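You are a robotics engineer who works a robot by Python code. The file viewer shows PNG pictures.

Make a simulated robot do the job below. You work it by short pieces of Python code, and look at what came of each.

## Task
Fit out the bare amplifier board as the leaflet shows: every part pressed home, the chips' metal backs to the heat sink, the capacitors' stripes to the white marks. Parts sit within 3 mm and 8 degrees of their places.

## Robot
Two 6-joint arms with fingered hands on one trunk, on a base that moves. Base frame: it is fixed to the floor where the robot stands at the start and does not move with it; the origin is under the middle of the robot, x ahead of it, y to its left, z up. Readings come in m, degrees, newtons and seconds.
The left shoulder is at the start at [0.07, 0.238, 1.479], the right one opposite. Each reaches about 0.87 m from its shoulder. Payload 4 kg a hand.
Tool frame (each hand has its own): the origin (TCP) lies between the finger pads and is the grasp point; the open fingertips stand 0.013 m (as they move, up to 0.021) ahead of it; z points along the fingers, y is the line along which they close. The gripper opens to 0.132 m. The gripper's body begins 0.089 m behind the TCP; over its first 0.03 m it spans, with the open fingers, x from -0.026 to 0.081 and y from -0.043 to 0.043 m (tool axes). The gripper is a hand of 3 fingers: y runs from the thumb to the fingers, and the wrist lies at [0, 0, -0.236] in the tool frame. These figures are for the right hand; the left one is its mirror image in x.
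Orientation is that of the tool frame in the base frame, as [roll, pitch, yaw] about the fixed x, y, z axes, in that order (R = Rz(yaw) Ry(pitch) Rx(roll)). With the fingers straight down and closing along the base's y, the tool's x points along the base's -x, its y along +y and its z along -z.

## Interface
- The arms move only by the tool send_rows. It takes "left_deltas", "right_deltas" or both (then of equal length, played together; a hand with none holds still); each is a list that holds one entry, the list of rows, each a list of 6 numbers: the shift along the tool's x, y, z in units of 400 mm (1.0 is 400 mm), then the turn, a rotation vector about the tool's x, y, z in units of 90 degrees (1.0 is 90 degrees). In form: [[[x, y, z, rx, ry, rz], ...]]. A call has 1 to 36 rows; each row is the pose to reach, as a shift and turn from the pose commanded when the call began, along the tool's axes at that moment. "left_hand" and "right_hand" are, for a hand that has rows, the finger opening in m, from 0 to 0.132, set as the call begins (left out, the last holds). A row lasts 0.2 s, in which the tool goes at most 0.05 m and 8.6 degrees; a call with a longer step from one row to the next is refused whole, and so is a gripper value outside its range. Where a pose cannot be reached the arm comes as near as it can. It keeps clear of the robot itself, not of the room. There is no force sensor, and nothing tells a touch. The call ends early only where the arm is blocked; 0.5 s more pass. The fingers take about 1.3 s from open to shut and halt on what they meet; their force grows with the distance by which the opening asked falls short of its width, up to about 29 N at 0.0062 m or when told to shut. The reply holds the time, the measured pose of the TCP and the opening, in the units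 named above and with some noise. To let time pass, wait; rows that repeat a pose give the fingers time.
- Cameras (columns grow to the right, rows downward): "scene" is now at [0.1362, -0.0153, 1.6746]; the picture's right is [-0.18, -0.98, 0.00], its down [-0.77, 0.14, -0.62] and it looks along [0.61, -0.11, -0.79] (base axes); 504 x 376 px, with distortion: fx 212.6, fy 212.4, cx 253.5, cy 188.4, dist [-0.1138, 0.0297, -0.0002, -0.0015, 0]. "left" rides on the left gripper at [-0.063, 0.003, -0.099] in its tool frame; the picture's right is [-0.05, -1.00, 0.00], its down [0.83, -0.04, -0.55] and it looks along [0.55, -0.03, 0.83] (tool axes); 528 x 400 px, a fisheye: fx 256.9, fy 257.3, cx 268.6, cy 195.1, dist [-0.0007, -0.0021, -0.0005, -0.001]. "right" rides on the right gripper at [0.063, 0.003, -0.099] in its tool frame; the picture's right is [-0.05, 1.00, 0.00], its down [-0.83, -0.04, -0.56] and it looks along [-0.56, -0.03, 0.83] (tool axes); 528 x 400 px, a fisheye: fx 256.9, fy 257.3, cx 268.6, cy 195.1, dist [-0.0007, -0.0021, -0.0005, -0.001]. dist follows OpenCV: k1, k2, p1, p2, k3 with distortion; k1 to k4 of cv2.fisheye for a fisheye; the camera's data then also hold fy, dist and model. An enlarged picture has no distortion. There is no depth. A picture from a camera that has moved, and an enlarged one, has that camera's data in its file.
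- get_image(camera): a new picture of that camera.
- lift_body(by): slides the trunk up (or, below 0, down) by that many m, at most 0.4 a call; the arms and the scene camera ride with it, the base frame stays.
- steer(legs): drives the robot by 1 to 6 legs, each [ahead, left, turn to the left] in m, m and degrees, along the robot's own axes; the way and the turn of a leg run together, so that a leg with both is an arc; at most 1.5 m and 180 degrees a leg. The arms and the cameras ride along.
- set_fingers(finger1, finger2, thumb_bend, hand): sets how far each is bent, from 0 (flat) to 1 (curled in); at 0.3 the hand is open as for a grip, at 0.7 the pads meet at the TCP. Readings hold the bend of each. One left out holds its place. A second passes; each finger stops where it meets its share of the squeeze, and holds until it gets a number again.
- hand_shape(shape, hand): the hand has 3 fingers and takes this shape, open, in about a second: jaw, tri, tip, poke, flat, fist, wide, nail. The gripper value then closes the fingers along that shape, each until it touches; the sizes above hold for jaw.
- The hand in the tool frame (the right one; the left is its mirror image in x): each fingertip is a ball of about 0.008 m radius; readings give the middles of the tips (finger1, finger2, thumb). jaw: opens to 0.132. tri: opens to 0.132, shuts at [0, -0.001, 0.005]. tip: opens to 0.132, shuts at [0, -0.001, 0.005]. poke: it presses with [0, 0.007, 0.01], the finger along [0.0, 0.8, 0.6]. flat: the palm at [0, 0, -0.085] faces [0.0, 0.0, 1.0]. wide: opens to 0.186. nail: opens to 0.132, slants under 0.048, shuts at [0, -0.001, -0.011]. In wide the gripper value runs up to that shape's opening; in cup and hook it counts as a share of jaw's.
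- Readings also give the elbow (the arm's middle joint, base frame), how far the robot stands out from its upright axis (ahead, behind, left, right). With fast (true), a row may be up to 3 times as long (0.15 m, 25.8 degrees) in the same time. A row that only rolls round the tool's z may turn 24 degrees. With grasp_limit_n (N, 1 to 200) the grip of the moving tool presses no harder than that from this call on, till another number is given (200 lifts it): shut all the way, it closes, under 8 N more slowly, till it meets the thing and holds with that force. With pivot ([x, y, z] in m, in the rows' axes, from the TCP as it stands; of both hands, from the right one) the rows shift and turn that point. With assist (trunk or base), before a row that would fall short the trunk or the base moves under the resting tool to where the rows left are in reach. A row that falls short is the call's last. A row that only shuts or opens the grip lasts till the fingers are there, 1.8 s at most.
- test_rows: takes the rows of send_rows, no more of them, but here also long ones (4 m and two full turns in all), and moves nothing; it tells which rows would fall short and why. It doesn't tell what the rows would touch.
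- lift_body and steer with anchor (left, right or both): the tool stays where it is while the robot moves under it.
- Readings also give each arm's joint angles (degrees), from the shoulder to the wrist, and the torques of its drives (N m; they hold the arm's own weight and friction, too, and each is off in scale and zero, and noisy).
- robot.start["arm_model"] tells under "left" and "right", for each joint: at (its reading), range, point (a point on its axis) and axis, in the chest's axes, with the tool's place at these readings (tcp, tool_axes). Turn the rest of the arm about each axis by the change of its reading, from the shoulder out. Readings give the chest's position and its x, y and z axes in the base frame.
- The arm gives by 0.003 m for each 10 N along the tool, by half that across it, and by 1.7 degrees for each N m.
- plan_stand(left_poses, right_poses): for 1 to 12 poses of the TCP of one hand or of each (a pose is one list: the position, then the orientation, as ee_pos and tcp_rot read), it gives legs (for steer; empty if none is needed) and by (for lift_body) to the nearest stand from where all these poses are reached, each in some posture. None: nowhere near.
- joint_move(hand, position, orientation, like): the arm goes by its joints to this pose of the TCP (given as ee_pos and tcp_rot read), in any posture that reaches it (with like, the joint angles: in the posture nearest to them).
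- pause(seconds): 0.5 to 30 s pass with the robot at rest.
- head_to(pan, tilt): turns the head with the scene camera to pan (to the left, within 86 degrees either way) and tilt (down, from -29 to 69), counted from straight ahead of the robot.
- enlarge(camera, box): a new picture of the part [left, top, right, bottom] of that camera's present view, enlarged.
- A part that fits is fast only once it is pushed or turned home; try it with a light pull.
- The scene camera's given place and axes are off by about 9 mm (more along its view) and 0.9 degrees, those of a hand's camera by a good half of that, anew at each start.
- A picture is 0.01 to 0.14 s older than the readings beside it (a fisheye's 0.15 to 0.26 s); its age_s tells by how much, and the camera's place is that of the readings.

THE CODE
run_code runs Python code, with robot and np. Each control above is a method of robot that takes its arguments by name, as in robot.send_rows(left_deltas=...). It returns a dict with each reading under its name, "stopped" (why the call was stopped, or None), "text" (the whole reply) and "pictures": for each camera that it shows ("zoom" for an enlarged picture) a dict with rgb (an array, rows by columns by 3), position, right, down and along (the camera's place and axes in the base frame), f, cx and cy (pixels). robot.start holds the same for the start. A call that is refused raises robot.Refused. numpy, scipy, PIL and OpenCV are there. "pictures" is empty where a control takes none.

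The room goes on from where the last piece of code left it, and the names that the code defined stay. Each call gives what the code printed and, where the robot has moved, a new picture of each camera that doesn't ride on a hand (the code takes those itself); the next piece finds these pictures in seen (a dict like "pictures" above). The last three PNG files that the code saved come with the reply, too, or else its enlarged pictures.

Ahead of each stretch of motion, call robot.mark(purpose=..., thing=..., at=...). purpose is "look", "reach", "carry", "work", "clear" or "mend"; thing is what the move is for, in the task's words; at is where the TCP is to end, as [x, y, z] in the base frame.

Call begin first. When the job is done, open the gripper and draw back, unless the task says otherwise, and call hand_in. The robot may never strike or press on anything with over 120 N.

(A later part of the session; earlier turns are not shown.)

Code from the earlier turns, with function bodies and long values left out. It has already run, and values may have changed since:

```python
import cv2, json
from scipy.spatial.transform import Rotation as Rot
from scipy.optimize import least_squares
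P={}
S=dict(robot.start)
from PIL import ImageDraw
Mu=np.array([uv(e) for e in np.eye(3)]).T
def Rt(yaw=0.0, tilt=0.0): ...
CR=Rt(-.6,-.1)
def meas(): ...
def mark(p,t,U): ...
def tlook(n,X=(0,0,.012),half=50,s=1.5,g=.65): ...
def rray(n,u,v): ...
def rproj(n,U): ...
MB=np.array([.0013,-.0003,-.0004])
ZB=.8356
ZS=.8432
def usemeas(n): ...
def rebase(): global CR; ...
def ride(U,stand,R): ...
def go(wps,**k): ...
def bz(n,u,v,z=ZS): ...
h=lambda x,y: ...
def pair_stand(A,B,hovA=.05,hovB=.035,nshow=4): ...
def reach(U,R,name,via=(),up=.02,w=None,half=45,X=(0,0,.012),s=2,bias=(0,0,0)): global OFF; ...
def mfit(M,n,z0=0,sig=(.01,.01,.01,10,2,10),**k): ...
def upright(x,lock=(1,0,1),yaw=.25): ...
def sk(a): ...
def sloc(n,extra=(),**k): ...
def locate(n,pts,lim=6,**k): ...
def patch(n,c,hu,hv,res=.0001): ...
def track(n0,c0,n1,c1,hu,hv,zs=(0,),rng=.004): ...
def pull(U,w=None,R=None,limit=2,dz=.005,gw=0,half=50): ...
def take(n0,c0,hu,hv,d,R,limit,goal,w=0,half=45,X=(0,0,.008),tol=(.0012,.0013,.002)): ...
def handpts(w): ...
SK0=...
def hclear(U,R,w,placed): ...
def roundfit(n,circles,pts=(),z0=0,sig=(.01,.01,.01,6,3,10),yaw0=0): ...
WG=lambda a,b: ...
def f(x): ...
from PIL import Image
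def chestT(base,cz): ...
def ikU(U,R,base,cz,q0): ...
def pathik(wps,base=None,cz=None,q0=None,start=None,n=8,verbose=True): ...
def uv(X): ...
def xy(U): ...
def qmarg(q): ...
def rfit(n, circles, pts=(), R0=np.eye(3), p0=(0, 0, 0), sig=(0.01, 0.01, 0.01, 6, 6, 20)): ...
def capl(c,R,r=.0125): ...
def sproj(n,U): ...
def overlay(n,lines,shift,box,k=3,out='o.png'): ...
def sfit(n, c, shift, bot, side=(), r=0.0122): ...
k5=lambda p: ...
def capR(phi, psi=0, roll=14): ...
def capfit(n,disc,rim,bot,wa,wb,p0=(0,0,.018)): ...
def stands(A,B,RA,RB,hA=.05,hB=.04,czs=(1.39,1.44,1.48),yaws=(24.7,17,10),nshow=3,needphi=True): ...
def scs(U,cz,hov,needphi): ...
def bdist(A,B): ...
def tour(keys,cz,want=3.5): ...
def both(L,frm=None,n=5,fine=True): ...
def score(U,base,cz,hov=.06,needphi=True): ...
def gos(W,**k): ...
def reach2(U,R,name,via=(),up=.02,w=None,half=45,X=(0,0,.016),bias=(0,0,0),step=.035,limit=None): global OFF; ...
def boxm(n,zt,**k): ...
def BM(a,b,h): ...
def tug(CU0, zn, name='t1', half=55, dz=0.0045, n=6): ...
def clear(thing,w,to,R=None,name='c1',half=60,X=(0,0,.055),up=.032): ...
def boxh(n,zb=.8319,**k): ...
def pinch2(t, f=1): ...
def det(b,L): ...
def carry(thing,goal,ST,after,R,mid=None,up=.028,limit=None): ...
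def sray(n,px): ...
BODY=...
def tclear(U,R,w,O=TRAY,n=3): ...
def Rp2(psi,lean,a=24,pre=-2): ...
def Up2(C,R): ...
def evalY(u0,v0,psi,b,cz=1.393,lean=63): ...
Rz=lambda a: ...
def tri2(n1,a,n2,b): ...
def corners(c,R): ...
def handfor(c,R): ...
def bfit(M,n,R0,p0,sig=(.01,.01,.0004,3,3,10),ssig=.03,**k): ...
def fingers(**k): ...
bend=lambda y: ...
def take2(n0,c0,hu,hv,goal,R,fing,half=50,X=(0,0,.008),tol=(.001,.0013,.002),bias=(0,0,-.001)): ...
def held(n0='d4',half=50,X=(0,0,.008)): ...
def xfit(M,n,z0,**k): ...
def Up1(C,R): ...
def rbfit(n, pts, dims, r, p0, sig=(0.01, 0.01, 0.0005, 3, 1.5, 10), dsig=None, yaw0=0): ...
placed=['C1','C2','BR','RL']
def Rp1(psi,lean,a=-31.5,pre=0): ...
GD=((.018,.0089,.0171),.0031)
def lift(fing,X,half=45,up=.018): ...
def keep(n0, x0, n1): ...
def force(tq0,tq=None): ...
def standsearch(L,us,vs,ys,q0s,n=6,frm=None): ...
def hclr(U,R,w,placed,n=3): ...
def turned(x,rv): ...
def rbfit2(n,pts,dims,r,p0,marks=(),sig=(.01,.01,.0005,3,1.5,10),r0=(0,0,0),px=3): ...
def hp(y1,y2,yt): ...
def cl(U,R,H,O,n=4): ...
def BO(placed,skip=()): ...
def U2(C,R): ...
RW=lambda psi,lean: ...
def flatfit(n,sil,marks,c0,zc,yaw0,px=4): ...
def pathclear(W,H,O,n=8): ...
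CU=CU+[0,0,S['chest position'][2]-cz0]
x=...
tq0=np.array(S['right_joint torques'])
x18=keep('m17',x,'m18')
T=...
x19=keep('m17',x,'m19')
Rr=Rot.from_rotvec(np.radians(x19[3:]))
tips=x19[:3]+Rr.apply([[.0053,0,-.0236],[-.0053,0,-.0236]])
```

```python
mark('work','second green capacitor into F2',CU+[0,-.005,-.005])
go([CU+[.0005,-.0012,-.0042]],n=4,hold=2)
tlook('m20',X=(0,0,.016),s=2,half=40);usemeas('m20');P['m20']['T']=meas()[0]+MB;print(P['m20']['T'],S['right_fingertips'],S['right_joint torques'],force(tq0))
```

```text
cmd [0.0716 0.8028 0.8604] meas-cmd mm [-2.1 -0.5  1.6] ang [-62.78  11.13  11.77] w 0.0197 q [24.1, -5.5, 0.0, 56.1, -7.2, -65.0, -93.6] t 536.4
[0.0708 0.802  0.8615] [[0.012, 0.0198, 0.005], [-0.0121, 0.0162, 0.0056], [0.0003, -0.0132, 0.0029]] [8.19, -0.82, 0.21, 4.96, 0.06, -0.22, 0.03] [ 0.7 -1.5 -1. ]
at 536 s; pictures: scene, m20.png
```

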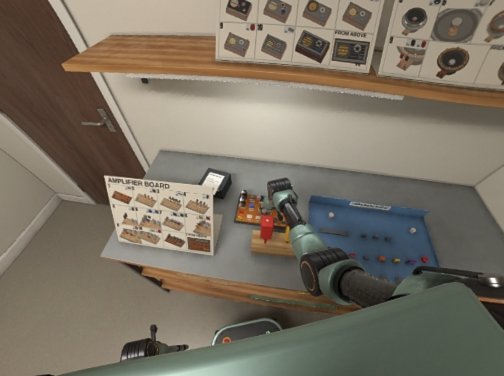

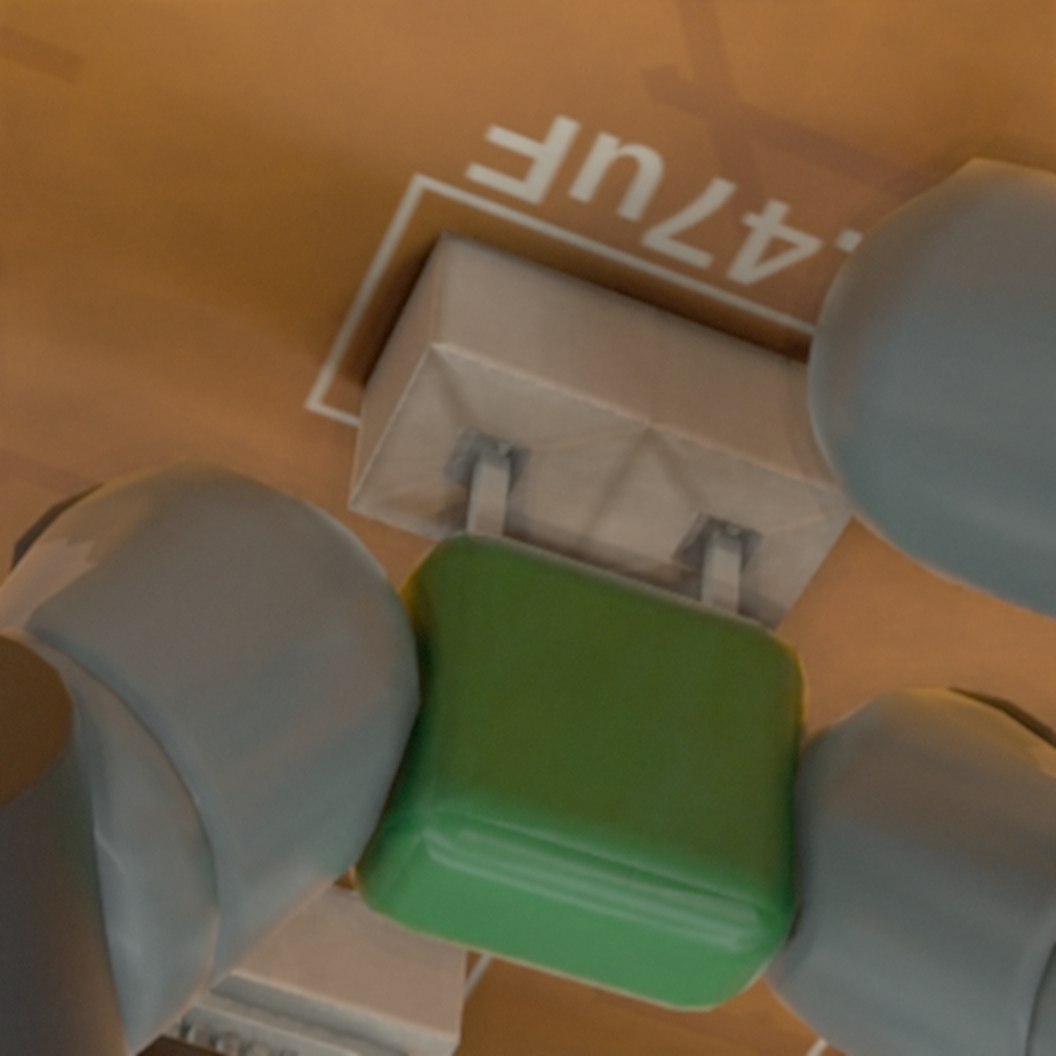

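```python
T=locate('m20',[((.0801,.8122,ZB),(310,405)),((.0801,.7985,ZB),(418,177)),((.0781,.8105,ZS),(350,508)),((.0781,.8006,ZS),(435,343)),((.0781,.8006,ZB),(445,231))])
sil=[(355,880),(370,908),(470,950),(580,982),(680,1009),(720,1005),(765,970),(792,925),(804,735),(803,680),(790,645),(760,622),(640,584),(510,540),(465,534),(432,552),(400,592)]
x=rbfit2('m20',sil,*GD,p0=x19[:3],sig=(.001,.001,.0007,20,20,20),r0=(-10,0,0))
Rr=Rot.from_rotvec(np.radians(x[3:]));print('top',x[:3]+T,'tips',x[:3]+Rr.apply([[.0053,0,-.0236],[-.0053,0,-.0236]])+T)
tb=np.array([[-.012,.016,.005],[0,-.014,.0035]])@(Mu@P['m20']['CR']).T;print('balls in part frame',Rr.inv().apply(tb-x[:3])*1000,tb+T)
```

```text
m20 TCP in board frame [0.0721 0.8026 0.8612] minus reading [ 1.2  0.6 -0.3] minus cmd [ 0.4 -0.2  0.8] rms 1.3
m20 pos mm [-5.7  8.5  2.5] rot [-10.9  -2.7  -1. ] rms mm 0.03 marks px []
top [0.0664 0.8111 0.8637] tips [[0.0727 0.8066 0.8408]
 [0.0621 0.8067 0.8403]]
balls in part frame [[-14.4331  -3.3293  -5.087 ]
 [ 17.7293  -0.0459  -6.1099]] [[0.0521 0.8071 0.8586]
 [0.0843 0.8097 0.8586]]
at 536 s; pictures: none, as the robot has not moved
```

```python
go([CU+[.0005,-.0018,-.0006],CU+[.001,-.0034,-.0028]],n=5,hold=2,blend=.001)
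tlook('m21',X=(0,0,.016),s=2,half=40);usemeas('m21');P['m21']['T']=meas()[0]+MB;print(P['m21']['T'],S['right_fingertips'],S['right_joint torques'],force(tq0))
```

```text
cmd [0.0726 0.7994 0.8576] meas-cmd mm [-1.4 -0.5  1.6] ang [-62.8   11.09  11.79] w 0.0191 q [23.4, -5.5, 0.0, 56.5, -7.3, -64.8, -93.6] t 539.0
[0.0726 0.7986 0.8588] [[0.012, 0.0198, 0.005], [-0.0115, 0.0149, 0.0056], [-0.0004, -0.0133, 0.0027]] [9.25, -0.6, 0.24, 5.7, -0.04, 0.21, 0.05] [ 0.5 -0.  -0.5]
at 539 s; pictures: scene, m21.png
```

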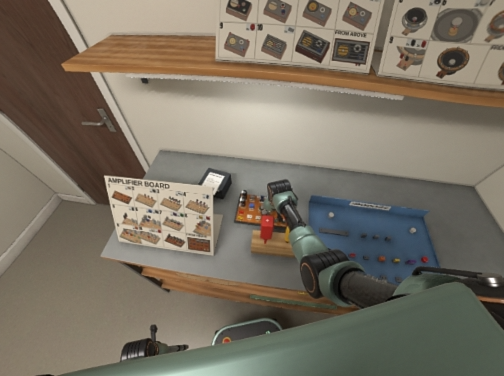

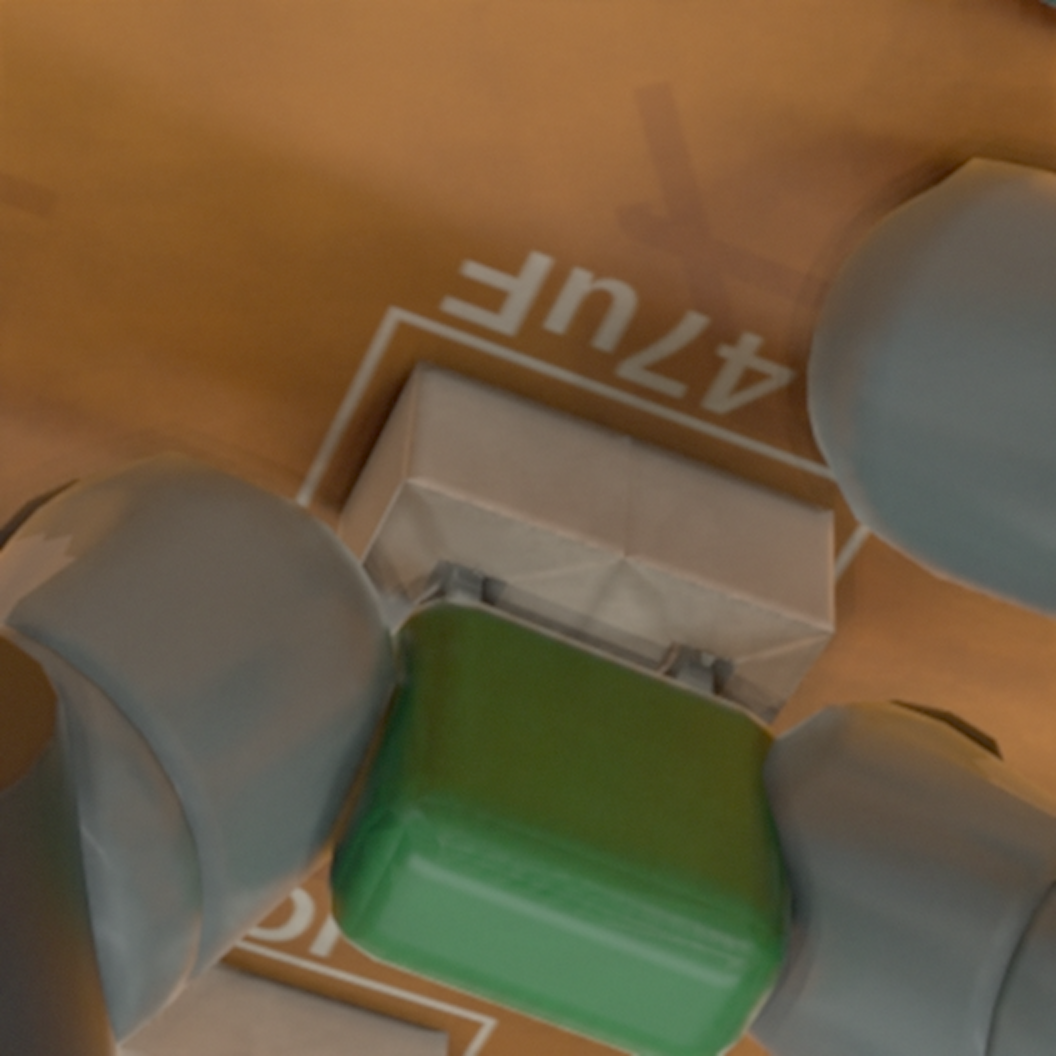

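```python
T=locate('m21',[((.0801,.7985,ZB),(394,312)),((.0781,.8006,ZS),(408,480)),((.0781,.8006,ZB),(420,365)),((.0585,.8006,ZS),(834,632)),((.0585,.8006,ZB),(833,513))])
sil=[(332,890),(340,930),(375,958),(480,1000),(620,1050),(730,1045),(775,990),(790,925),(765,730),(735,707),(620,660),(490,610),(445,601),(412,617)]
x=rbfit2('m21',sil,*GD,p0=x19[:3]+[0,0,.001],sig=(.001,.002,.002,20,20,20),r0=(0,0,0))
Rr=Rot.from_rotvec(np.radians(x[3:]));print('top',x[:3]+T,'tips',x[:3]+Rr.apply([[.0053,0,-.0236],[-.0053,0,-.0236]])+T)
tb=np.array([[-.012,.015,.005],[0,-.014,.0035]])@(Mu@P['m21']['CR']).T;print('balls in part frame',Rr.inv().apply(tb-x[:3])*1000,tb+T)
```

```text
m21 TCP in board frame [0.0727 0.7991 0.8566] minus reading [ 0.2  0.5 -2.1] minus cmd [ 0.1 -0.3 -0.9] rms 1.2
m21 pos mm [-4.3  5.9  6.2] rot [ 7.   2.4 -1.2] rms mm 0.07 marks px []
top [0.0684 0.8049 0.8629] tips [[0.0728 0.8077 0.8392]
 [0.0622 0.8079 0.8397]]
balls in part frame [[-14.3689  -2.3509  -9.1347]
 [ 16.9053   0.5453  -8.2471]] [[0.0537 0.804  0.8541]
 [0.085  0.8062 0.854 ]]
at 539 s; pictures: none, as the robot has not moved
```

```python
rebase();OFF=np.array([.0003,-.0002,0.]);Rn=Mu.T@Rot.from_euler('z',7.5,degrees=True).as_matrix()@Mu@CR
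Un=U2((.0679,.8056,.8738),Rn)-OFF;tc=np.array([[-.012,.008,.005],[0,-.009,.004]])@(Mu@Rn).T+Un+OFF;print(Un,tc)
fingers(finger2=.654,thumb_bend=.648)
gos([(CU+[0,0,.011],CR),(Un,Rn)],n=7,hold=1,blend=.003,limit=200)
tlook('m22',X=(0,0,.022),s=2,half=45);usemeas('m22');P['m22']['T']=meas()[0]+MB;print(P['m22']['T'],S['right_fingertips'],S['right_joint torques']);tq0=np.array(S['right_joint torques'])
```

```text
[0.0709 0.7997 0.8766] [[0.0575 0.8058 0.8744]
 [0.0783 0.8054 0.8732]]
tips [[0.012, 0.0198, 0.005], [-0.0116, 0.0173, 0.0047], [0.0002, -0.0179, 0.0033]] [0.63, 0.65, 0.63] w 0.0243 t 540.0
cmd [0.0709 0.7997 0.8766] meas-cmd mm [-1.3 -0.5  1.1] ang [-55.54  10.08  11.96] w 0.0244 q [22.6, -5.0, 0.0, 61.4, -4.6, -69.0, -102.2] t 541.7
[0.0709 0.7988 0.8772] [[0.012, 0.0198, 0.005], [-0.0116, 0.0173, 0.0047], [-0.0003, -0.0191, 0.0036]] [9.33, -0.76, 0.17, 5.73, 0.05, 0.27, 0.03]
at 542 s; pictures: scene, m22.png
```

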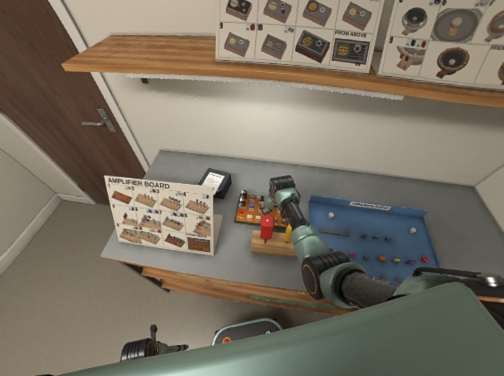

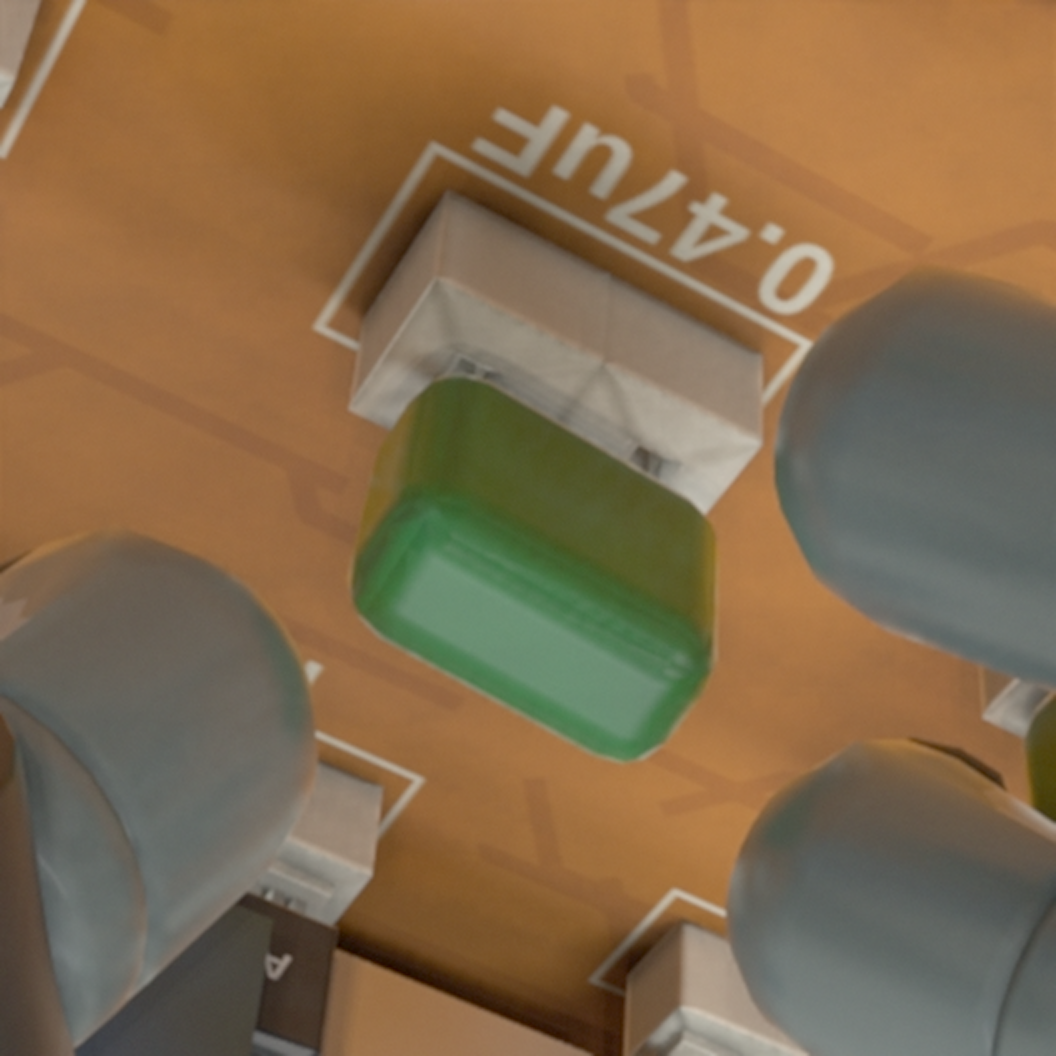

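```python
T=locate('m22',[((.0801,.8122,ZB),(317,326)),((.0801,.7985,ZB),(434,145)),((.0567,.7985,ZB),(808,343)),((.0781,.8105,ZS),(349,408)),((.0781,.8006,ZS),(440,278)),((.0585,.8006,ZS),(761,441))])
sil=[(352,580),(358,610),(390,640),(480,692),(580,748),(625,761),(655,750),(700,695),(715,655),(716,560),(707,518),(670,492),(570,433),(490,385),(455,379),(420,395),(385,440),(362,520)]
x=rbfit2('m22',sil,*GD,p0=np.array([.068,.8056,.863])-T,marks=[((0,0,-.0205),tuple(rproj('m22',np.array([.068,.806,.8425])-T)[0]))],px=10,sig=(.003,.003,.003,20,20,20),r0=(0,0,0))
Rr=Rot.from_rotvec(np.radians(x[3:]));print('top',x[:3]+T,'tips',x[:3]+Rr.apply([[.0053,0,-.0236],[-.0053,0,-.0236]])+T)
print(np.array([[-.012,.008,.005],[0,-.009,.004]])@(Mu@P['m22']['CR']).T+T)
```

```text
m22 TCP in board frame [0.0717 0.7993 0.8762] minus reading [ 0.8  0.4 -1. ] minus cmd [ 0.8 -0.4 -0.3] rms 1.2
m22 pos mm [ -1.9   4.  -11.9] rot [10.2  6.4 -0.4] rms mm 0.06 marks px [-3. 34.]
top [0.0699 0.8032 0.8643] tips [[0.0725 0.8074 0.8406]
 [0.062  0.8074 0.8418]]
[[0.058  0.8056 0.874 ]
 [0.0788 0.8052 0.8729]]
at 542 s; pictures: none, as the robot has not moved
```

```python
def infit(n,sil,dims,r,hole,z0,zh=.8418,s0=.99,ss=.012):
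    # part standing in its socket: the pin line passes through the holes; free: height, two leans, yaw, scale
    T=P[n]['T'];o=rray(n,0,0)[0];D=np.array([rray(n,*p)[1] for p in sil]);ts=np.linspace(.08,.22,1800);dims=np.array(dims)
    def parts(x):
        R=Rot.from_rotvec(np.radians(x[1:4])).as_matrix();h=np.r_[hole[0]+x[5],hole[1]+x[6],zh];top=h+R[:,2]*(x[0]-zh)/R[2,2];return R,top
    def f(x):
        R,top=parts(x);d=dims*x[4];c=top-T+R@[0,0,-d[2]/2];Q=((o-c)+D[:,None]*ts[None,:,None])@R;e=np.abs(Q)-(d/2-r*x[4])
        sd=np.linalg.norm(np.maximum(e,0),axis=2)+np.minimum(e.max(2),0)-r*x[4];return np.r_[sd.min(1)/.0001,(x[4]-s0)/ss,x[5:]/.0003,x[3]/2,x[2]/3]
    s=least_squares(f,[z0,0,0,0,s0,0,0],x_scale=[.001,1,1,1,.01,.001,.001]);x=s.x;R,top=parts(x)
    print(n,'top',top,'rot',x[1:4].round(1),'scale',x[4].round(3),'slop',(x[5:]*1000).round(1),'rms',(np.sqrt((s.fun[:len(sil)]**2).mean())*.1).round(2));return top
top=infit('m22',sil,*GD,(.068,.806),.863)
top=infit('m22',sil,*GD,(.068,.806),.863,ss=.05)
```

```text
m22 top [0.0708 0.8013 0.8665] rot [10.7  6.6 -0.3] scale 0.981 slop [-0.1  0. ] rms 0.05
m22 top [0.0708 0.8013 0.8666] rot [10.7  6.6 -0.3] scale 0.98 slop [-0. -0.] rms 0.05
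at 542 s; pictures: none, as the robot has not moved
```

```python
tlook('m23',X=P['m22']['CR'].T@Mu.T@(np.array([.069,.805,.853])-T),s=2,half=24,g=.55);usemeas('m23');P['m23']['T']=T;P['m23']['CR']=P['m22']['CR']
def outline(n,top,rv,s=.98):
    R=Rot.from_rotvec(np.radians(rv));d=np.array(GD[0])*s;r=GD[1]*s;h=d/2-r;c=np.array(top)+R.apply([0,0,-d[2]/2])
    sp=np.random.default_rng(0).normal(size=(1500,3));sp/=np.linalg.norm(sp,axis=1)[:,None];p=c+R.apply(np.sign(sp)*h+sp*r)
    I=rproj(n,p-P[n]['T']);H=I[cv2.convexHull(I.astype(np.float32),returnPoints=False)[:,0]]
    fl=rproj(n,np.array(top)+R.apply([[h[0],h[1],0],[h[0],-h[1],0],[-h[0],-h[1],0],[-h[0],h[1],0],[h[0],h[1],0]])-P[n]['T']);return [np.vstack([H,H[:1]]),fl]
im=Image.open('m23.png').convert('RGB');d_=ImageDraw.Draw(im)
for top_,rv,col in(((.0708,.8013,.8665),(10.7,6.6,-.3),(255,0,0)),((.069,.8045,.8635),(4,2,0),(255,255,0))):
    for L in outline('m23',top_,rv): d_.line([tuple(a) for a in L],fill=col,width=1)
im.save('m23.png')
```

```text
at 542 s; pictures: m23.png
```

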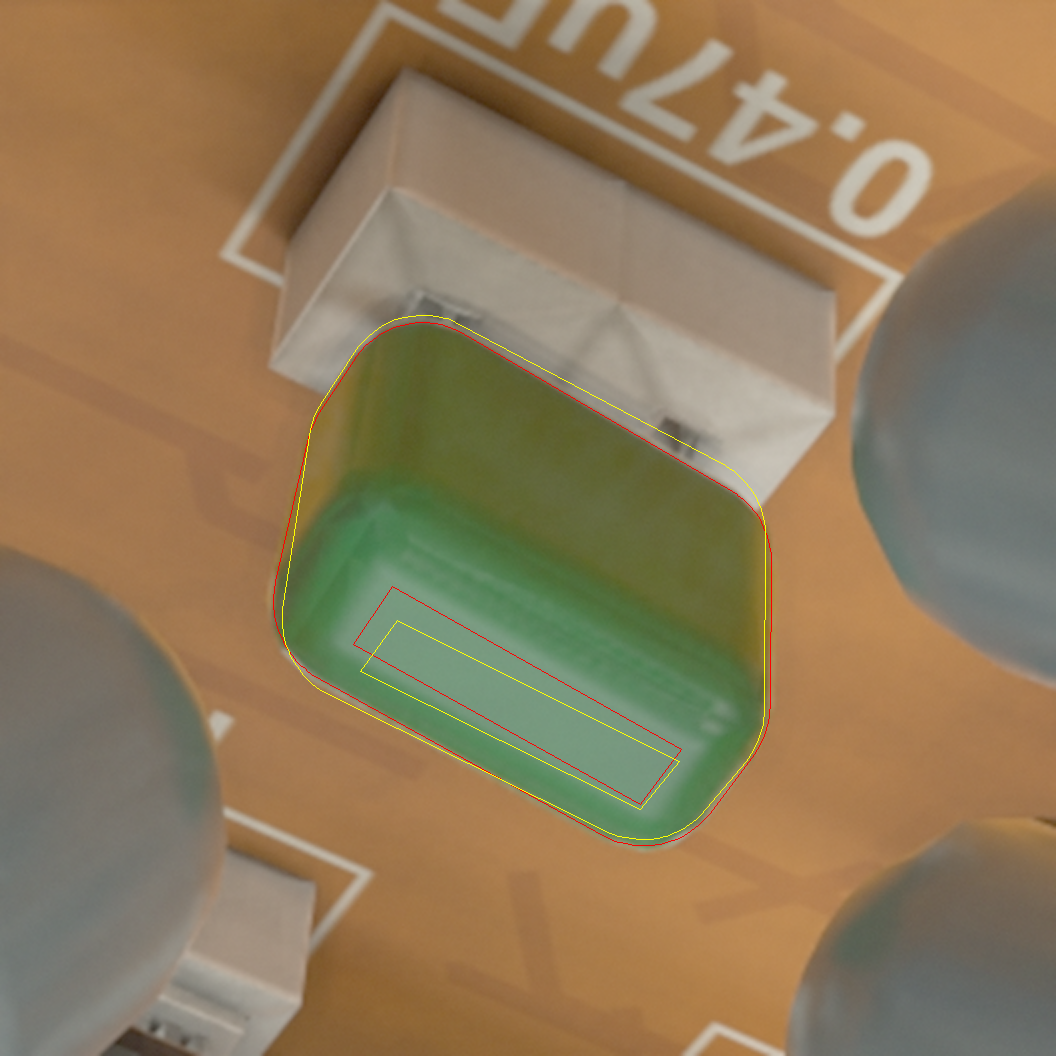

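```python
go([CU+[.001,-.0034,.0022]],n=2,hold=0)
go([CU+[0,0,-.0022]],n=2,hold=2,pre=2,grip=0.)
tlook('m24',X=(0,0,.022),s=2,half=45);usemeas('m24');P['m24']['T']=meas()[0]+MB;print(P['m24']['T'],S['right_fingertips'],S['right_joint torques']);tq0=np.array(S['right_joint torques'])
```

```text
cmd [0.0719 0.7963 0.8788] meas-cmd mm [-0.6 -1.2  3. ] ang [-55.55  10.13  11.93] w 0.0244 q [21.6, -5.1, 0.0, 63.4, -4.7, -70.0, -102.3] t 542.5
cmd [0.0719 0.7963 0.8766] meas-cmd mm [-2.4  0.   1.6] ang [-55.48  10.15  11.96] w 0.0002 q [21.8, -5.2, 0.0, 62.6, -4.8, -69.5, -102.2] t 544.6
[0.0708 0.7959 0.8778] [[0.0122, 0.0019, 0.0032], [-0.0122, 0.0008, 0.0035], [0.0002, 0.0006, 0.002]] [9.19, -1.75, 0.25, 5.79, 0.1, 0.25, 0.04]
at 546 s; pictures: scene, m24.png
```

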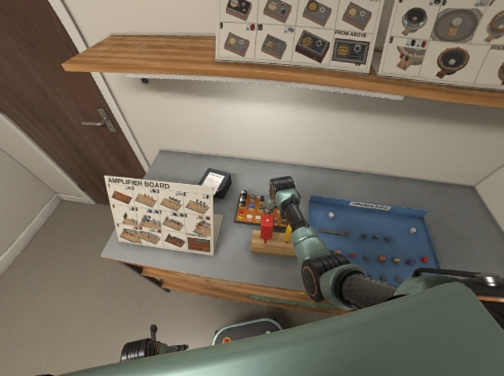

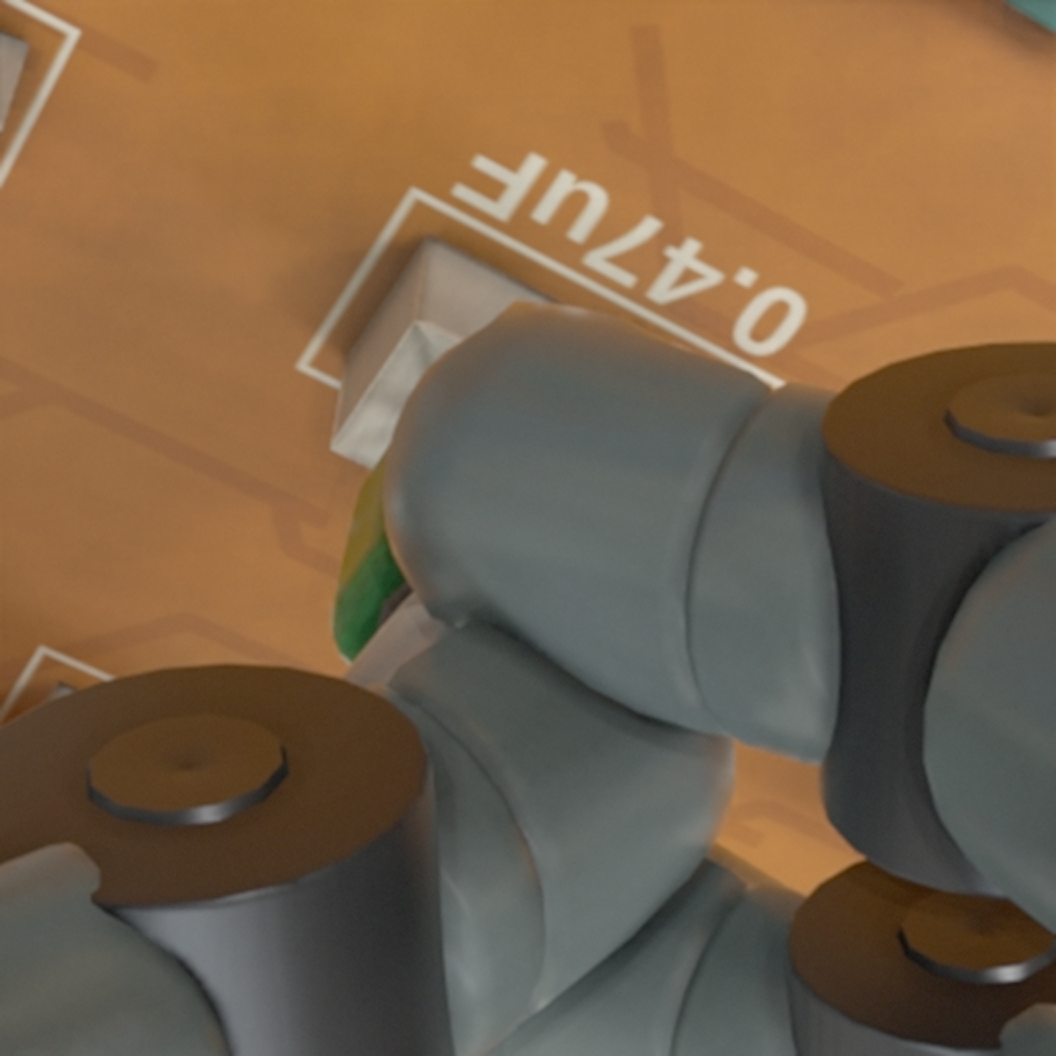

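```python
T=locate('m24',[((.0801,.8122,ZB),(299,368)),((.0801,.7985,ZB),(414,190)),((.0781,.8105,ZS),(331,448)),((.0781,.8006,ZS),(417,322)),((.0993,.7996,ZB),(78,34))])
print(np.array(S['right_fingertips'])@(Mu@P['m24']['CR']).T+T)
im=Image.open('m24.png').convert('RGB');d_=ImageDraw.Draw(im)
for L in outline('m24',(.0708,.8013,.8665),(10.7,6.6,-.3)): d_.line([tuple(a) for a in L],fill=(255,0,0),width=1)
im.crop((200,200,800,900)).save('m24.png')
```

```text
m24 TCP in board frame [0.0725 0.7951 0.8777] minus reading [ 1.7 -0.8 -0.1] minus cmd [ 0.6 -1.1  1.1] rms 0.9
[[0.0773 0.7851 0.8714]
 [0.0648 0.8053 0.8774]
 [0.0719 0.7951 0.8757]]
at 546 s; pictures: m24.png
```

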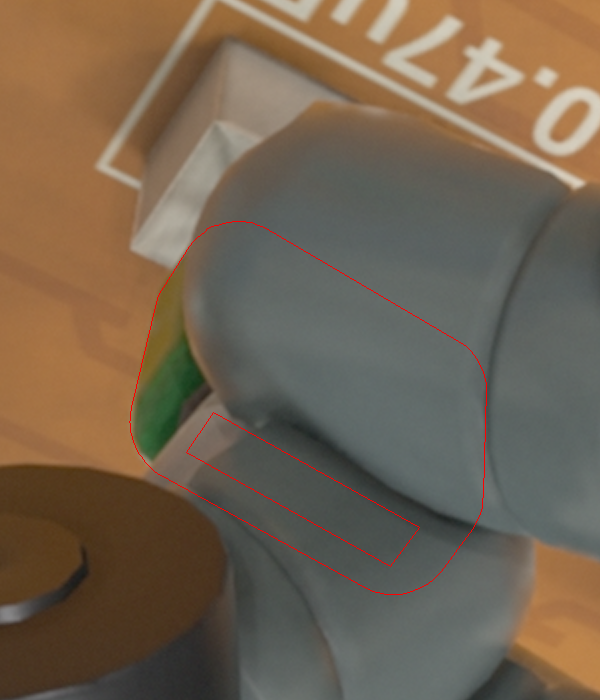

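```python
U0=CU.copy()
go([U0+[0,0,-.0044],U0+[-.0008,.0016,-.0128]],n=8,hold=2,blend=.002)
print(S['right_fingertips'],S['right_joint torques'],force(tq0))
tlook('m25',X=(0,0,.016),s=2,half=45);usemeas('m25');P['m25']['T']=meas()[0]+MB;print(P['m25']['T'])
```

```text
cmd [0.0711 0.7979 0.8638] meas-cmd mm [-1.3  1.1  9.3] ang [-55.57  10.42  12.31] w 0.0002 q [22.8, -4.9, 0.0, 59.7, -4.5, -67.2, -102.1] t 550.5
[[0.0122, 0.0019, 0.0032], [-0.0122, 0.0008, 0.0035], [-0.0001, 0.0017, 0.0012]] [5.67, -0.04, 0.26, 2.41, -0.09, -0.56, 0.05] [ 1.5  1.1 -8.2]
[0.0712 0.7987 0.8726]
at 551 s; pictures: scene, m25.png
```

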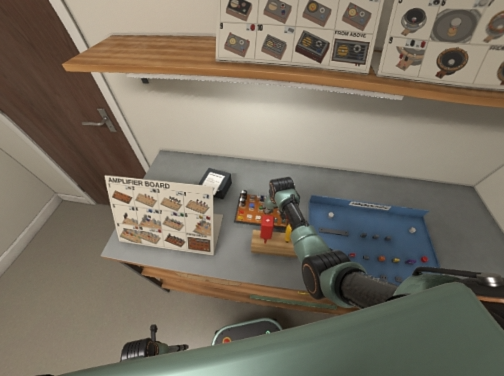

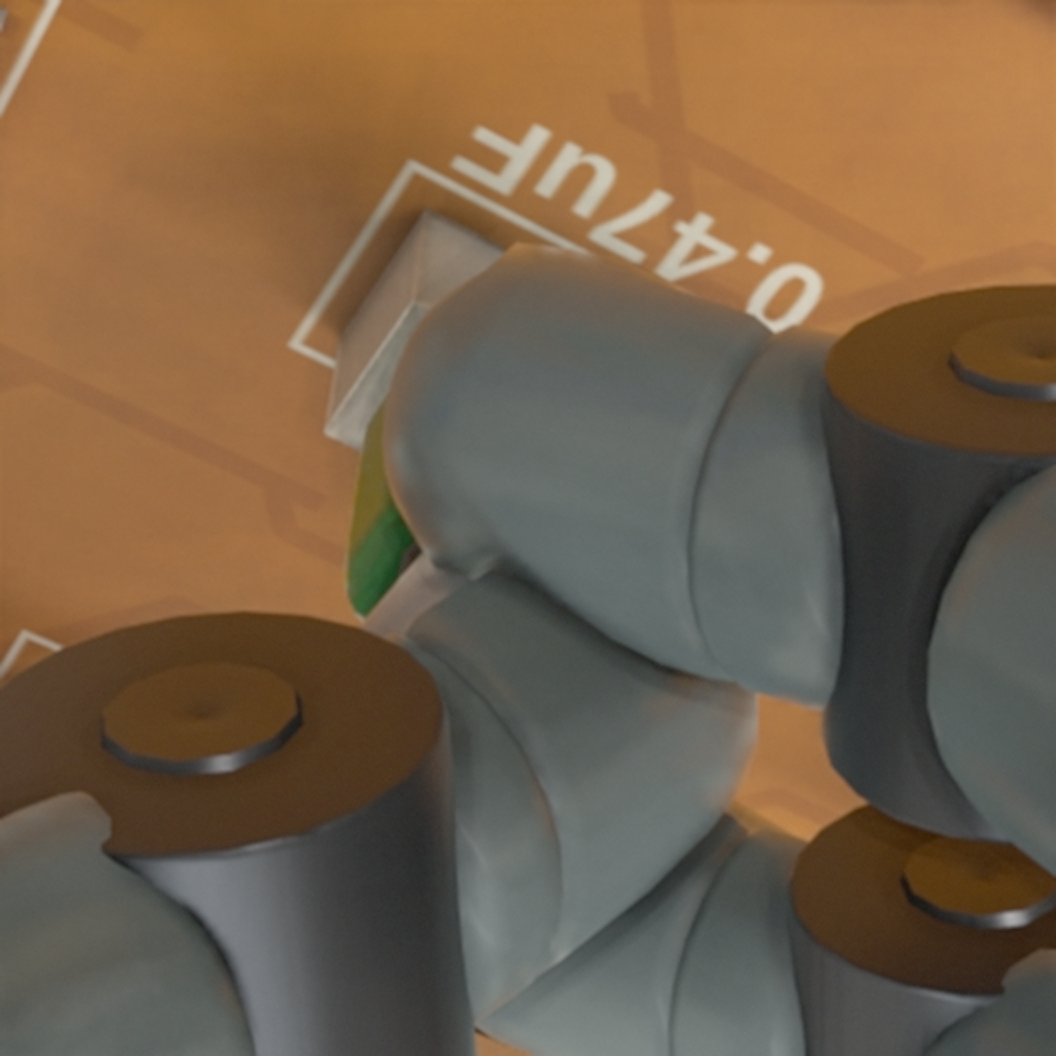

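```python
T=locate('m25',[((.0801,.8122,ZB),(291,345)),((.0801,.7985,ZB),(411,162)),((.0781,.8105,ZS),(324,432)),((.0781,.8006,ZS),(415,302)),((.0993,.7996,ZB),(60,-8))])
print(np.array(S['right_fingertips'])@(Mu@P['m25']['CR']).T+T)
im=Image.open('m25.png').convert('RGB').resize((2112,2112),Image.BICUBIC);d_=ImageDraw.Draw(im)
for top_,rv,col in(((.068,.8055,.8603),(1,0,0),(255,0,0)),((.068,.8055,.864),(1,0,0),(255,255,0)),((.0685,.804,.8625),(5,1,0),(255,0,255))):
    for L in outline('m25',top_,rv)[:1]: d_.line([tuple(a*2+.5) for a in L],fill=col,width=1)
im.crop((560,560,1260,1460)).save('m25.png')
```

```text
m25 TCP in board frame [0.0716 0.7978 0.8707] minus reading [ 0.4 -0.9 -2. ] minus cmd [ 0.4 -0.1  6.9] rms 2.5
[[0.0764 0.7878 0.8643]
 [0.0639 0.8079 0.8704]
 [0.07   0.7972 0.8695]]
at 551 s; pictures: m25.png
```

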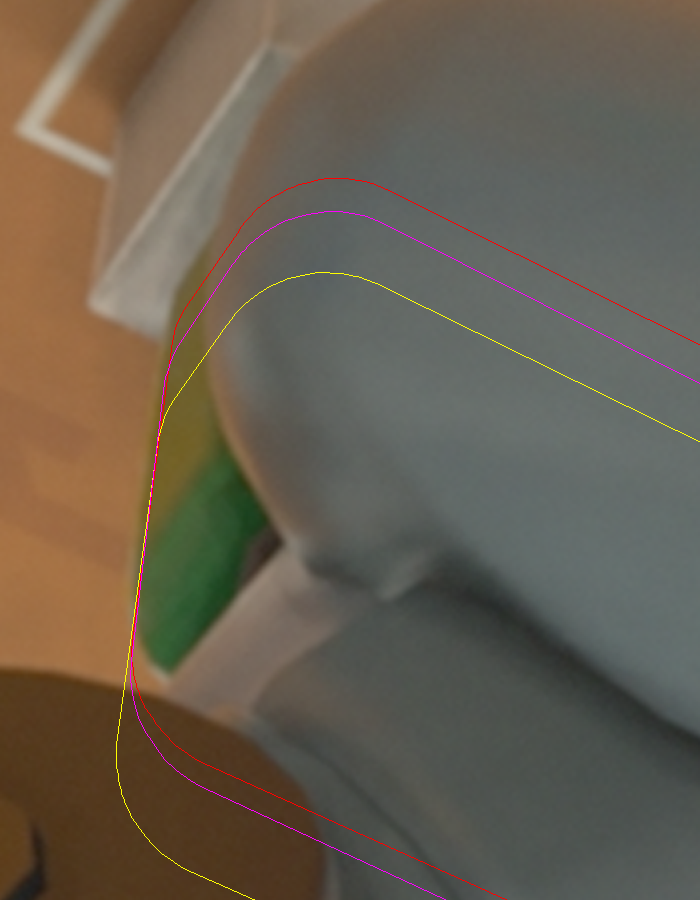

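```python
go([CU+[.0003,-.001,-.006]],n=4,hold=1)
print(S['right_fingertips'],S['right_joint torques'],force(tq0))
mark('clear','second green capacitor in F2',(.085,.80,.91))
gos([U0+[-.0008,.003,-.004],U0+[-.0008,.003,.006]],n=4,hold=0,blend=.003,quiet=True)
gos([(np.array([.078,.797,.905]),Rp2(-65,10,a=21.5,pre=0))],grip=.03,n=3,hold=1)
tlook('c2',X=(0,0,.05),half=60,s=2);usemeas('c2');P['c2']['T']=meas()[0]+MB;print(P['c2']['T'])
```

```text
cmd [0.0714 0.7969 0.8578] meas-cmd mm [-2.6  1.9 12.9] ang [-55.53  10.73  12.68] w 0.0002 q [22.9, -4.9, 0.0, 59.0, -4.6, -66.2, -102.1] t 551.8
[[0.0122, 0.0019, 0.0032], [-0.0123, -0.0001, 0.0031], [0.0005, 0.0028, 0.001]] [2.81, -2.09, 0.22, -0.02, 0.28, -1.36, 0.1] [ -0.8  -1.1 -12.6]
cmd [0.078 0.797 0.905] meas-cmd mm [-0.1  0.9  1.2] ang [-43.34   6.91   7.34] w 0.0299 q [25.2, -4.2, 0.0, 63.5, -3.2, -78.9, -115.3] t 554.3
[0.0792 0.7976 0.9058]
at 554 s; pictures: scene, c2.png
```

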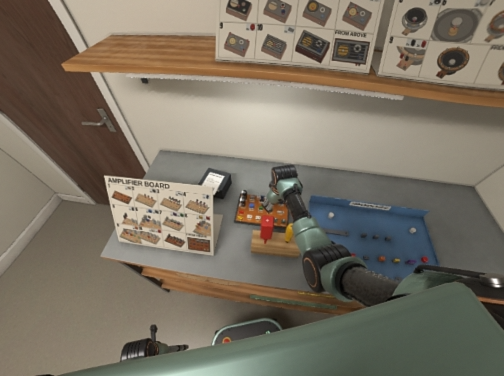

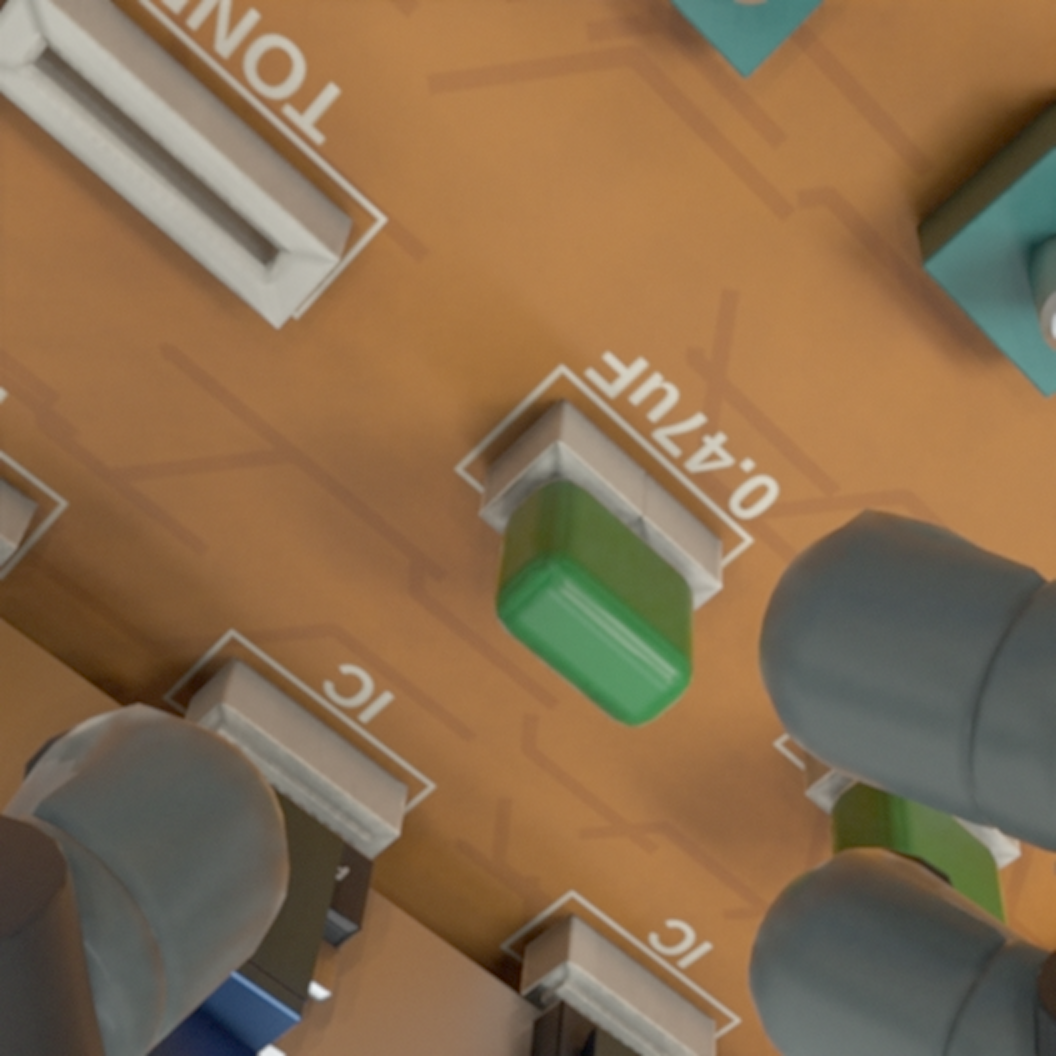

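```python
T=locate('c2',[((.0801,.8122,ZB),(457,469)),((.0801,.7985,ZB),(562,367)),((.0567,.7985,ZB),(751,540)),((.0781,.8105,ZS),(478,514)),((.0781,.8006,ZS),(560,441)),((.0993,.7996,ZB),(386,219)),((.0381,.8122,ZB),(776,742)),((.0135,.8407,ZB),(738,1019))])
sil=[(497,605),(504,625),(550,665),(610,713),(635,725),(660,714),(686,688),(692,665),(692,600),(680,574),(630,528),(582,489),(562,481),(535,491),(507,525),(500,565)]
top=infit('c2',sil,*GD,(.068,.806),.8603)
x=rbfit2('c2',sil,*GD,p0=np.array([.068,.8056,.8603])-T,sig=(.003,.003,.0003,20,20,20));Rr=Rot.from_rotvec(np.radians(x[3:]));print(x[:3]+T,x[:3]+T+Rr.apply([0,0,-.0171]))
for nm,p,z in[('sock fl',(339,262),ZS),('sock bl',(279,328),ZS),('slot l',(276,256),.842),('slot r',(42,52),.842),('slot mid',(160,150),.842)]: print(nm,bz('c2',*p,z).round(4))
print([k for k in P.keys()][-120:])
```

```text
c2 TCP in board frame [0.0797 0.7971 0.9053] minus reading [ 0.6 -0.4 -0.5] minus cmd [1.7 0.1 0.3] rms 1.4
c2 top [0.0679 0.8057 0.8596] rot [ 1.  -0.3  0.3] scale 0.987 slop [-0.  0.] rms 0.07
c2 pos mm [-11.4   8.2 -45.4] rot [2.7 1.8 0.3] rms mm 0.11 marks px []
[0.0683 0.8053 0.8599] [0.0678 0.8061 0.8428]
sock fl [0.1012 0.8018]
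sock bl [0.1011 0.8096]
slot l [0.1049 0.8056]
slot r [0.1274 0.8057]
slot mid [0.1166 0.8053]
['c10', 'h5a', 'h5b', 'h6a', 'h6b', 'c11', 'c12', 'c13', 'c14', 'c15', 'c16', 'c17', 'c18', 'c19', 'd1', 'd2', 'd3', 'd4', 'd5', 'd6', 'd7', 'd8', 'p1', 'd9', 'e1', 'e1w', 'e4', 'e5', 'e6', 'e7', 'e8', 'e9', 'f1', 'f2', 'f3', 'f4', 'f5', 'p2', 'f6', 'g1', 'g2', 'g3', 'g4', 'g5', 'g6', 'g7', 'g8', 'g9', 'g10', 'g11', 'g12', 'g13', 'g14', 'g15', 'g16', 'g17', 'k1', 'k2', 'k3', 'm0', 'm1', 'm2', 'm3', 'm4', 'sc1', 'm5', 'm6', 'sc2', 'm7', 'sc3', 'm8', 'sc4', 'm9', 'm10', 'm11', 'm12', 'm13', 'm14', 'm15', 'm16', 'm17', 'b2', 'b3', 'b4', 'b5', 'b6', 'b7', 'b8', 'b9', 'r5', 't1', 'e2', 'sc5', 'sc6', 'e3', 'sc7', 'sc8', 'sc9', 'f7', 'f8', 'f9', 'n1', 'n2', 'n3', 'n4', 'n5', 'n6', 'n7', 'n8', 'n9', 'n10', 'v', 'm18', 'm19', 'm20', 'm21', 'm22', 'm23', 'm24', 'm25']
at 554 s; pictures: none, as the robot has not moved
```

```python
if 'F2' not in placed: placed.append('F2')
SK0['TONE']=(.1161,.8056);SK0['F2']=(.068,.8057);SK0['F1']=(.0263,.8056)
for tilt in(0,3,5,8):
    R=Rt(0,tilt);U=np.array([.1161,.8056,.860])-Mu@R@np.array([0,0,.0045]);print(tilt,cl(U,R,np.vstack([hp(.011,.011,-.0115),BODY]),BO(placed,['board','TONE'])))
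import time;t0=time.time()
Rk=Rt(-.7,5);Uk=np.array([.6713,.6463,.853]);Rq=Rt(0,5);Uq=np.array([.1161,.8056,.8645])
qa=[-20,55,0,90,60,-70,-160];qb=[30,4,0,58,15,-85,-160]
for cz in(1.453,1.393):
    print(cz,'pick');standsearch([(Uk,Rk),(Uk+[0,0,.035],Rk)],np.arange(.14,.36,.03),np.arange(.11,.23,.025),(14,19.4,24.7,30),[qa,qa],n=3)
    print('place');standsearch([(Uq,Rq),(Uq+[0,0,.035],Rq)],np.arange(.05,.3,.03),np.arange(.11,.23,.025),(19.4,24.7,30),[qb,qb],n=3,frm=np.array([.27,.17,22]))
cz=S['chest position'][2];print(time.time()-t0)
```

```text
0 tab3:1.6#10 clip3:3.6#8 sink:10.5#9 chip3:11.5#5
3 tab3:3.9#10 clip3:5.4#8 sink:12.6#8 chip3:12.7#4
5 tab3:5.5#10 clip3:6.6#8 chip3:13.4#4 sink:13.8#8
8 tab3:7.8#10 clip3:8.4#8 chip3:14.5#4 TREB:15.2#26
1.453 pick
6.1 [12.8 20.9] [ 0.26   0.185 24.7  ] [[-35.0, 57.0, 0.0, 84.0, 59.0, -47.0, -159.0], [-45.0, 69.0, 0.0, 91.0, 65.0, -41.0, -150.0]]
5.9 [10.1 16.3] [ 0.29   0.185 19.4  ] [[-23.0, 47.0, 0.0, 87.0, 46.0, -60.0, -162.0], [-27.0, 54.0, 0.0, 94.0, 51.0, -60.0, -156.0]]
5.6 [13.1 10.8] [ 0.26  0.16 30.  ] [[-41.0, 61.0, 0.0, 81.0, 67.0, -40.0, -159.0], [-55.0, 77.0, 0.0, 88.0, 75.0, -30.0, -149.0]]
place
7.9 [13.2 13.3] [ 0.2   0.16 30.  ] [[38.0, 0.0, 0.0, 36.0, -2.0, -69.0, -149.0], [34.0, 0.0, 0.0, 48.0, -2.0, -78.0, -150.0]]
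7.9 [12.  11.9] [ 0.2    0.185 30.   ] [[31.0, -1.0, 0.0, 47.0, -4.0, -74.0, -149.0], [28.0, -1.0, 0.0, 57.0, -4.0, -82.0, -149.0]]
7.8 [10.6 10.4] [ 0.17  0.16 24.7 ] [[41.0, -2.0, 0.0, 30.0, -4.0, -66.0, -152.0], [36.0, -3.0, 0.0, 44.0, -4.0, -77.0, -153.0]]
1.393 pick
6.6 [11.1 19.5] [ 0.23  0.21 14.  ] [[-29.0, 62.0, 0.0, 94.0, 58.0, -58.0, -161.0], [-39.0, 76.0, 0.0, 99.0, 67.0, -50.0, -153.0]]
6.5 [13.4 20.8] [ 0.26  0.16 19.4 ] [[-27.0, 61.0, 0.0, 90.0, 59.0, -59.0, -159.0], [-36.0, 74.0, 0.0, 96.0, 68.0, -52.0, -151.0]]
6.4 [ 9.3 16.9] [ 0.23  0.16 19.4 ] [[-29.0, 64.0, 0.0, 86.0, 65.0, -55.0, -163.0], [-42.0, 81.0, 0.0, 92.0, 76.0, -44.0, -155.0]]
place
8.5 [10.6 10.4] [ 0.23  0.16 30.  ] [[37.0, -2.0, 0.0, 48.0, -5.0, -81.0, -148.0], [36.0, -3.0, 0.0, 56.0, -5.0, -88.0, -149.0]]
8.3 [11.9 11.9] [ 0.23   0.135 30.   ] [[44.0, -1.0, 0.0, 35.0, -3.0, -75.0, -149.0], [42.0, -1.0, 0.0, 46.0, -3.0, -84.0, -149.0]]
7.9 [13.3 13.3] [ 0.2   0.16 30.  ] [[33.0, 0.0, 0.0, 55.0, -2.0, -84.0, -150.0], [32.0, 0.0, 0.0, 62.0, -2.0, -90.0, -150.0]]
24.42896318435669
at 554 s; pictures: none, as the robot has not moved
```

```python
standsearch([(Uk,Rk),(Uk+[0,0,.03],Rk),(Uq,Rq),(Uq+[0,0,.035],Rq)],np.arange(.17,.3,.015),np.arange(.15,.23,.015),(22,24.7,27,30),[qa,qa,qb,qb],n=6,frm=np.array([.2,.18,24]))
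```

```text
5.7 [ 8.1 13.8  7.   6.6] [ 0.23  0.18 27.  ] [[-41.0, 62.0, 0.0, 80.0, 69.0, -40.0, -164.0], [-52.0, 74.0, 0.0, 86.0, 76.0, -32.0, -156.0], [43.0, -6.0, 0.0, 26.0, -8.0, -65.0, -146.0], [37.0, -6.0, 0.0, 43.0, -8.0, -76.0, -148.0]]
5.6 [ 6.8  8.9 10.6 10.4] [ 0.23   0.165 30.   ] [[-44.0, 63.0, 0.0, 77.0, 74.0, -37.0, -165.0], [-57.0, 76.0, 0.0, 83.0, 83.0, -27.0, -158.0], [43.0, -2.0, 0.0, 26.0, -5.0, -65.0, -147.0], [37.0, -3.0, 0.0, 43.0, -5.0, -76.0, -148.0]]
4.1 [ 5.7 13.1  5.2  4.6] [ 0.215  0.195 24.7  ] [[-40.0, 61.0, 0.0, 80.0, 68.0, -41.0, -166.0], [-51.0, 73.0, 0.0, 86.0, 75.0, -33.0, -159.0], [37.0, -8.0, 0.0, 35.0, -9.0, -69.0, -148.0], [34.0, -8.0, 0.0, 48.0, -10.0, -78.0, -149.0]]
3.8 [ 4.4 11.2  8.1  7.8] [ 0.215  0.18  27.   ] [[-41.0, 62.0, 0.0, 77.0, 72.0, -39.0, -168.0], [-53.0, 74.0, 0.0, 83.0, 80.0, -31.0, -161.0], [39.0, -5.0, 0.0, 33.0, -7.0, -68.0, -148.0], [35.0, -5.0, 0.0, 47.0, -7.0, -78.0, -149.0]]
3.0 [17.3  5.7  4.7  7.1] [ 0.26  0.18 30.  ] [[-47.0, 63.0, 0.0, 84.0, 66.0, -37.0, -155.0], [-60.0, 78.0, 0.0, 90.0, 72.0, -26.0, -144.0], [46.0, -5.0, 0.0, 20.0, -7.0, -62.0, -143.0], [39.0, -6.0, 0.0, 40.0, -8.0, -75.0, -145.0]]
2.9 [3.3 9.8 6.1 5.6] [ 0.215  0.18  24.7  ] [[-36.0, 60.0, 0.0, 77.0, 68.0, -44.0, -169.0], [-45.0, 70.0, 0.0, 83.0, 74.0, -38.0, -162.0], [44.0, -7.0, 0.0, 24.0, -8.0, -64.0, -147.0], [38.0, -7.0, 0.0, 42.0, -9.0, -75.0, -149.0]]
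at 554 s; pictures: none, as the robot has not moved
```

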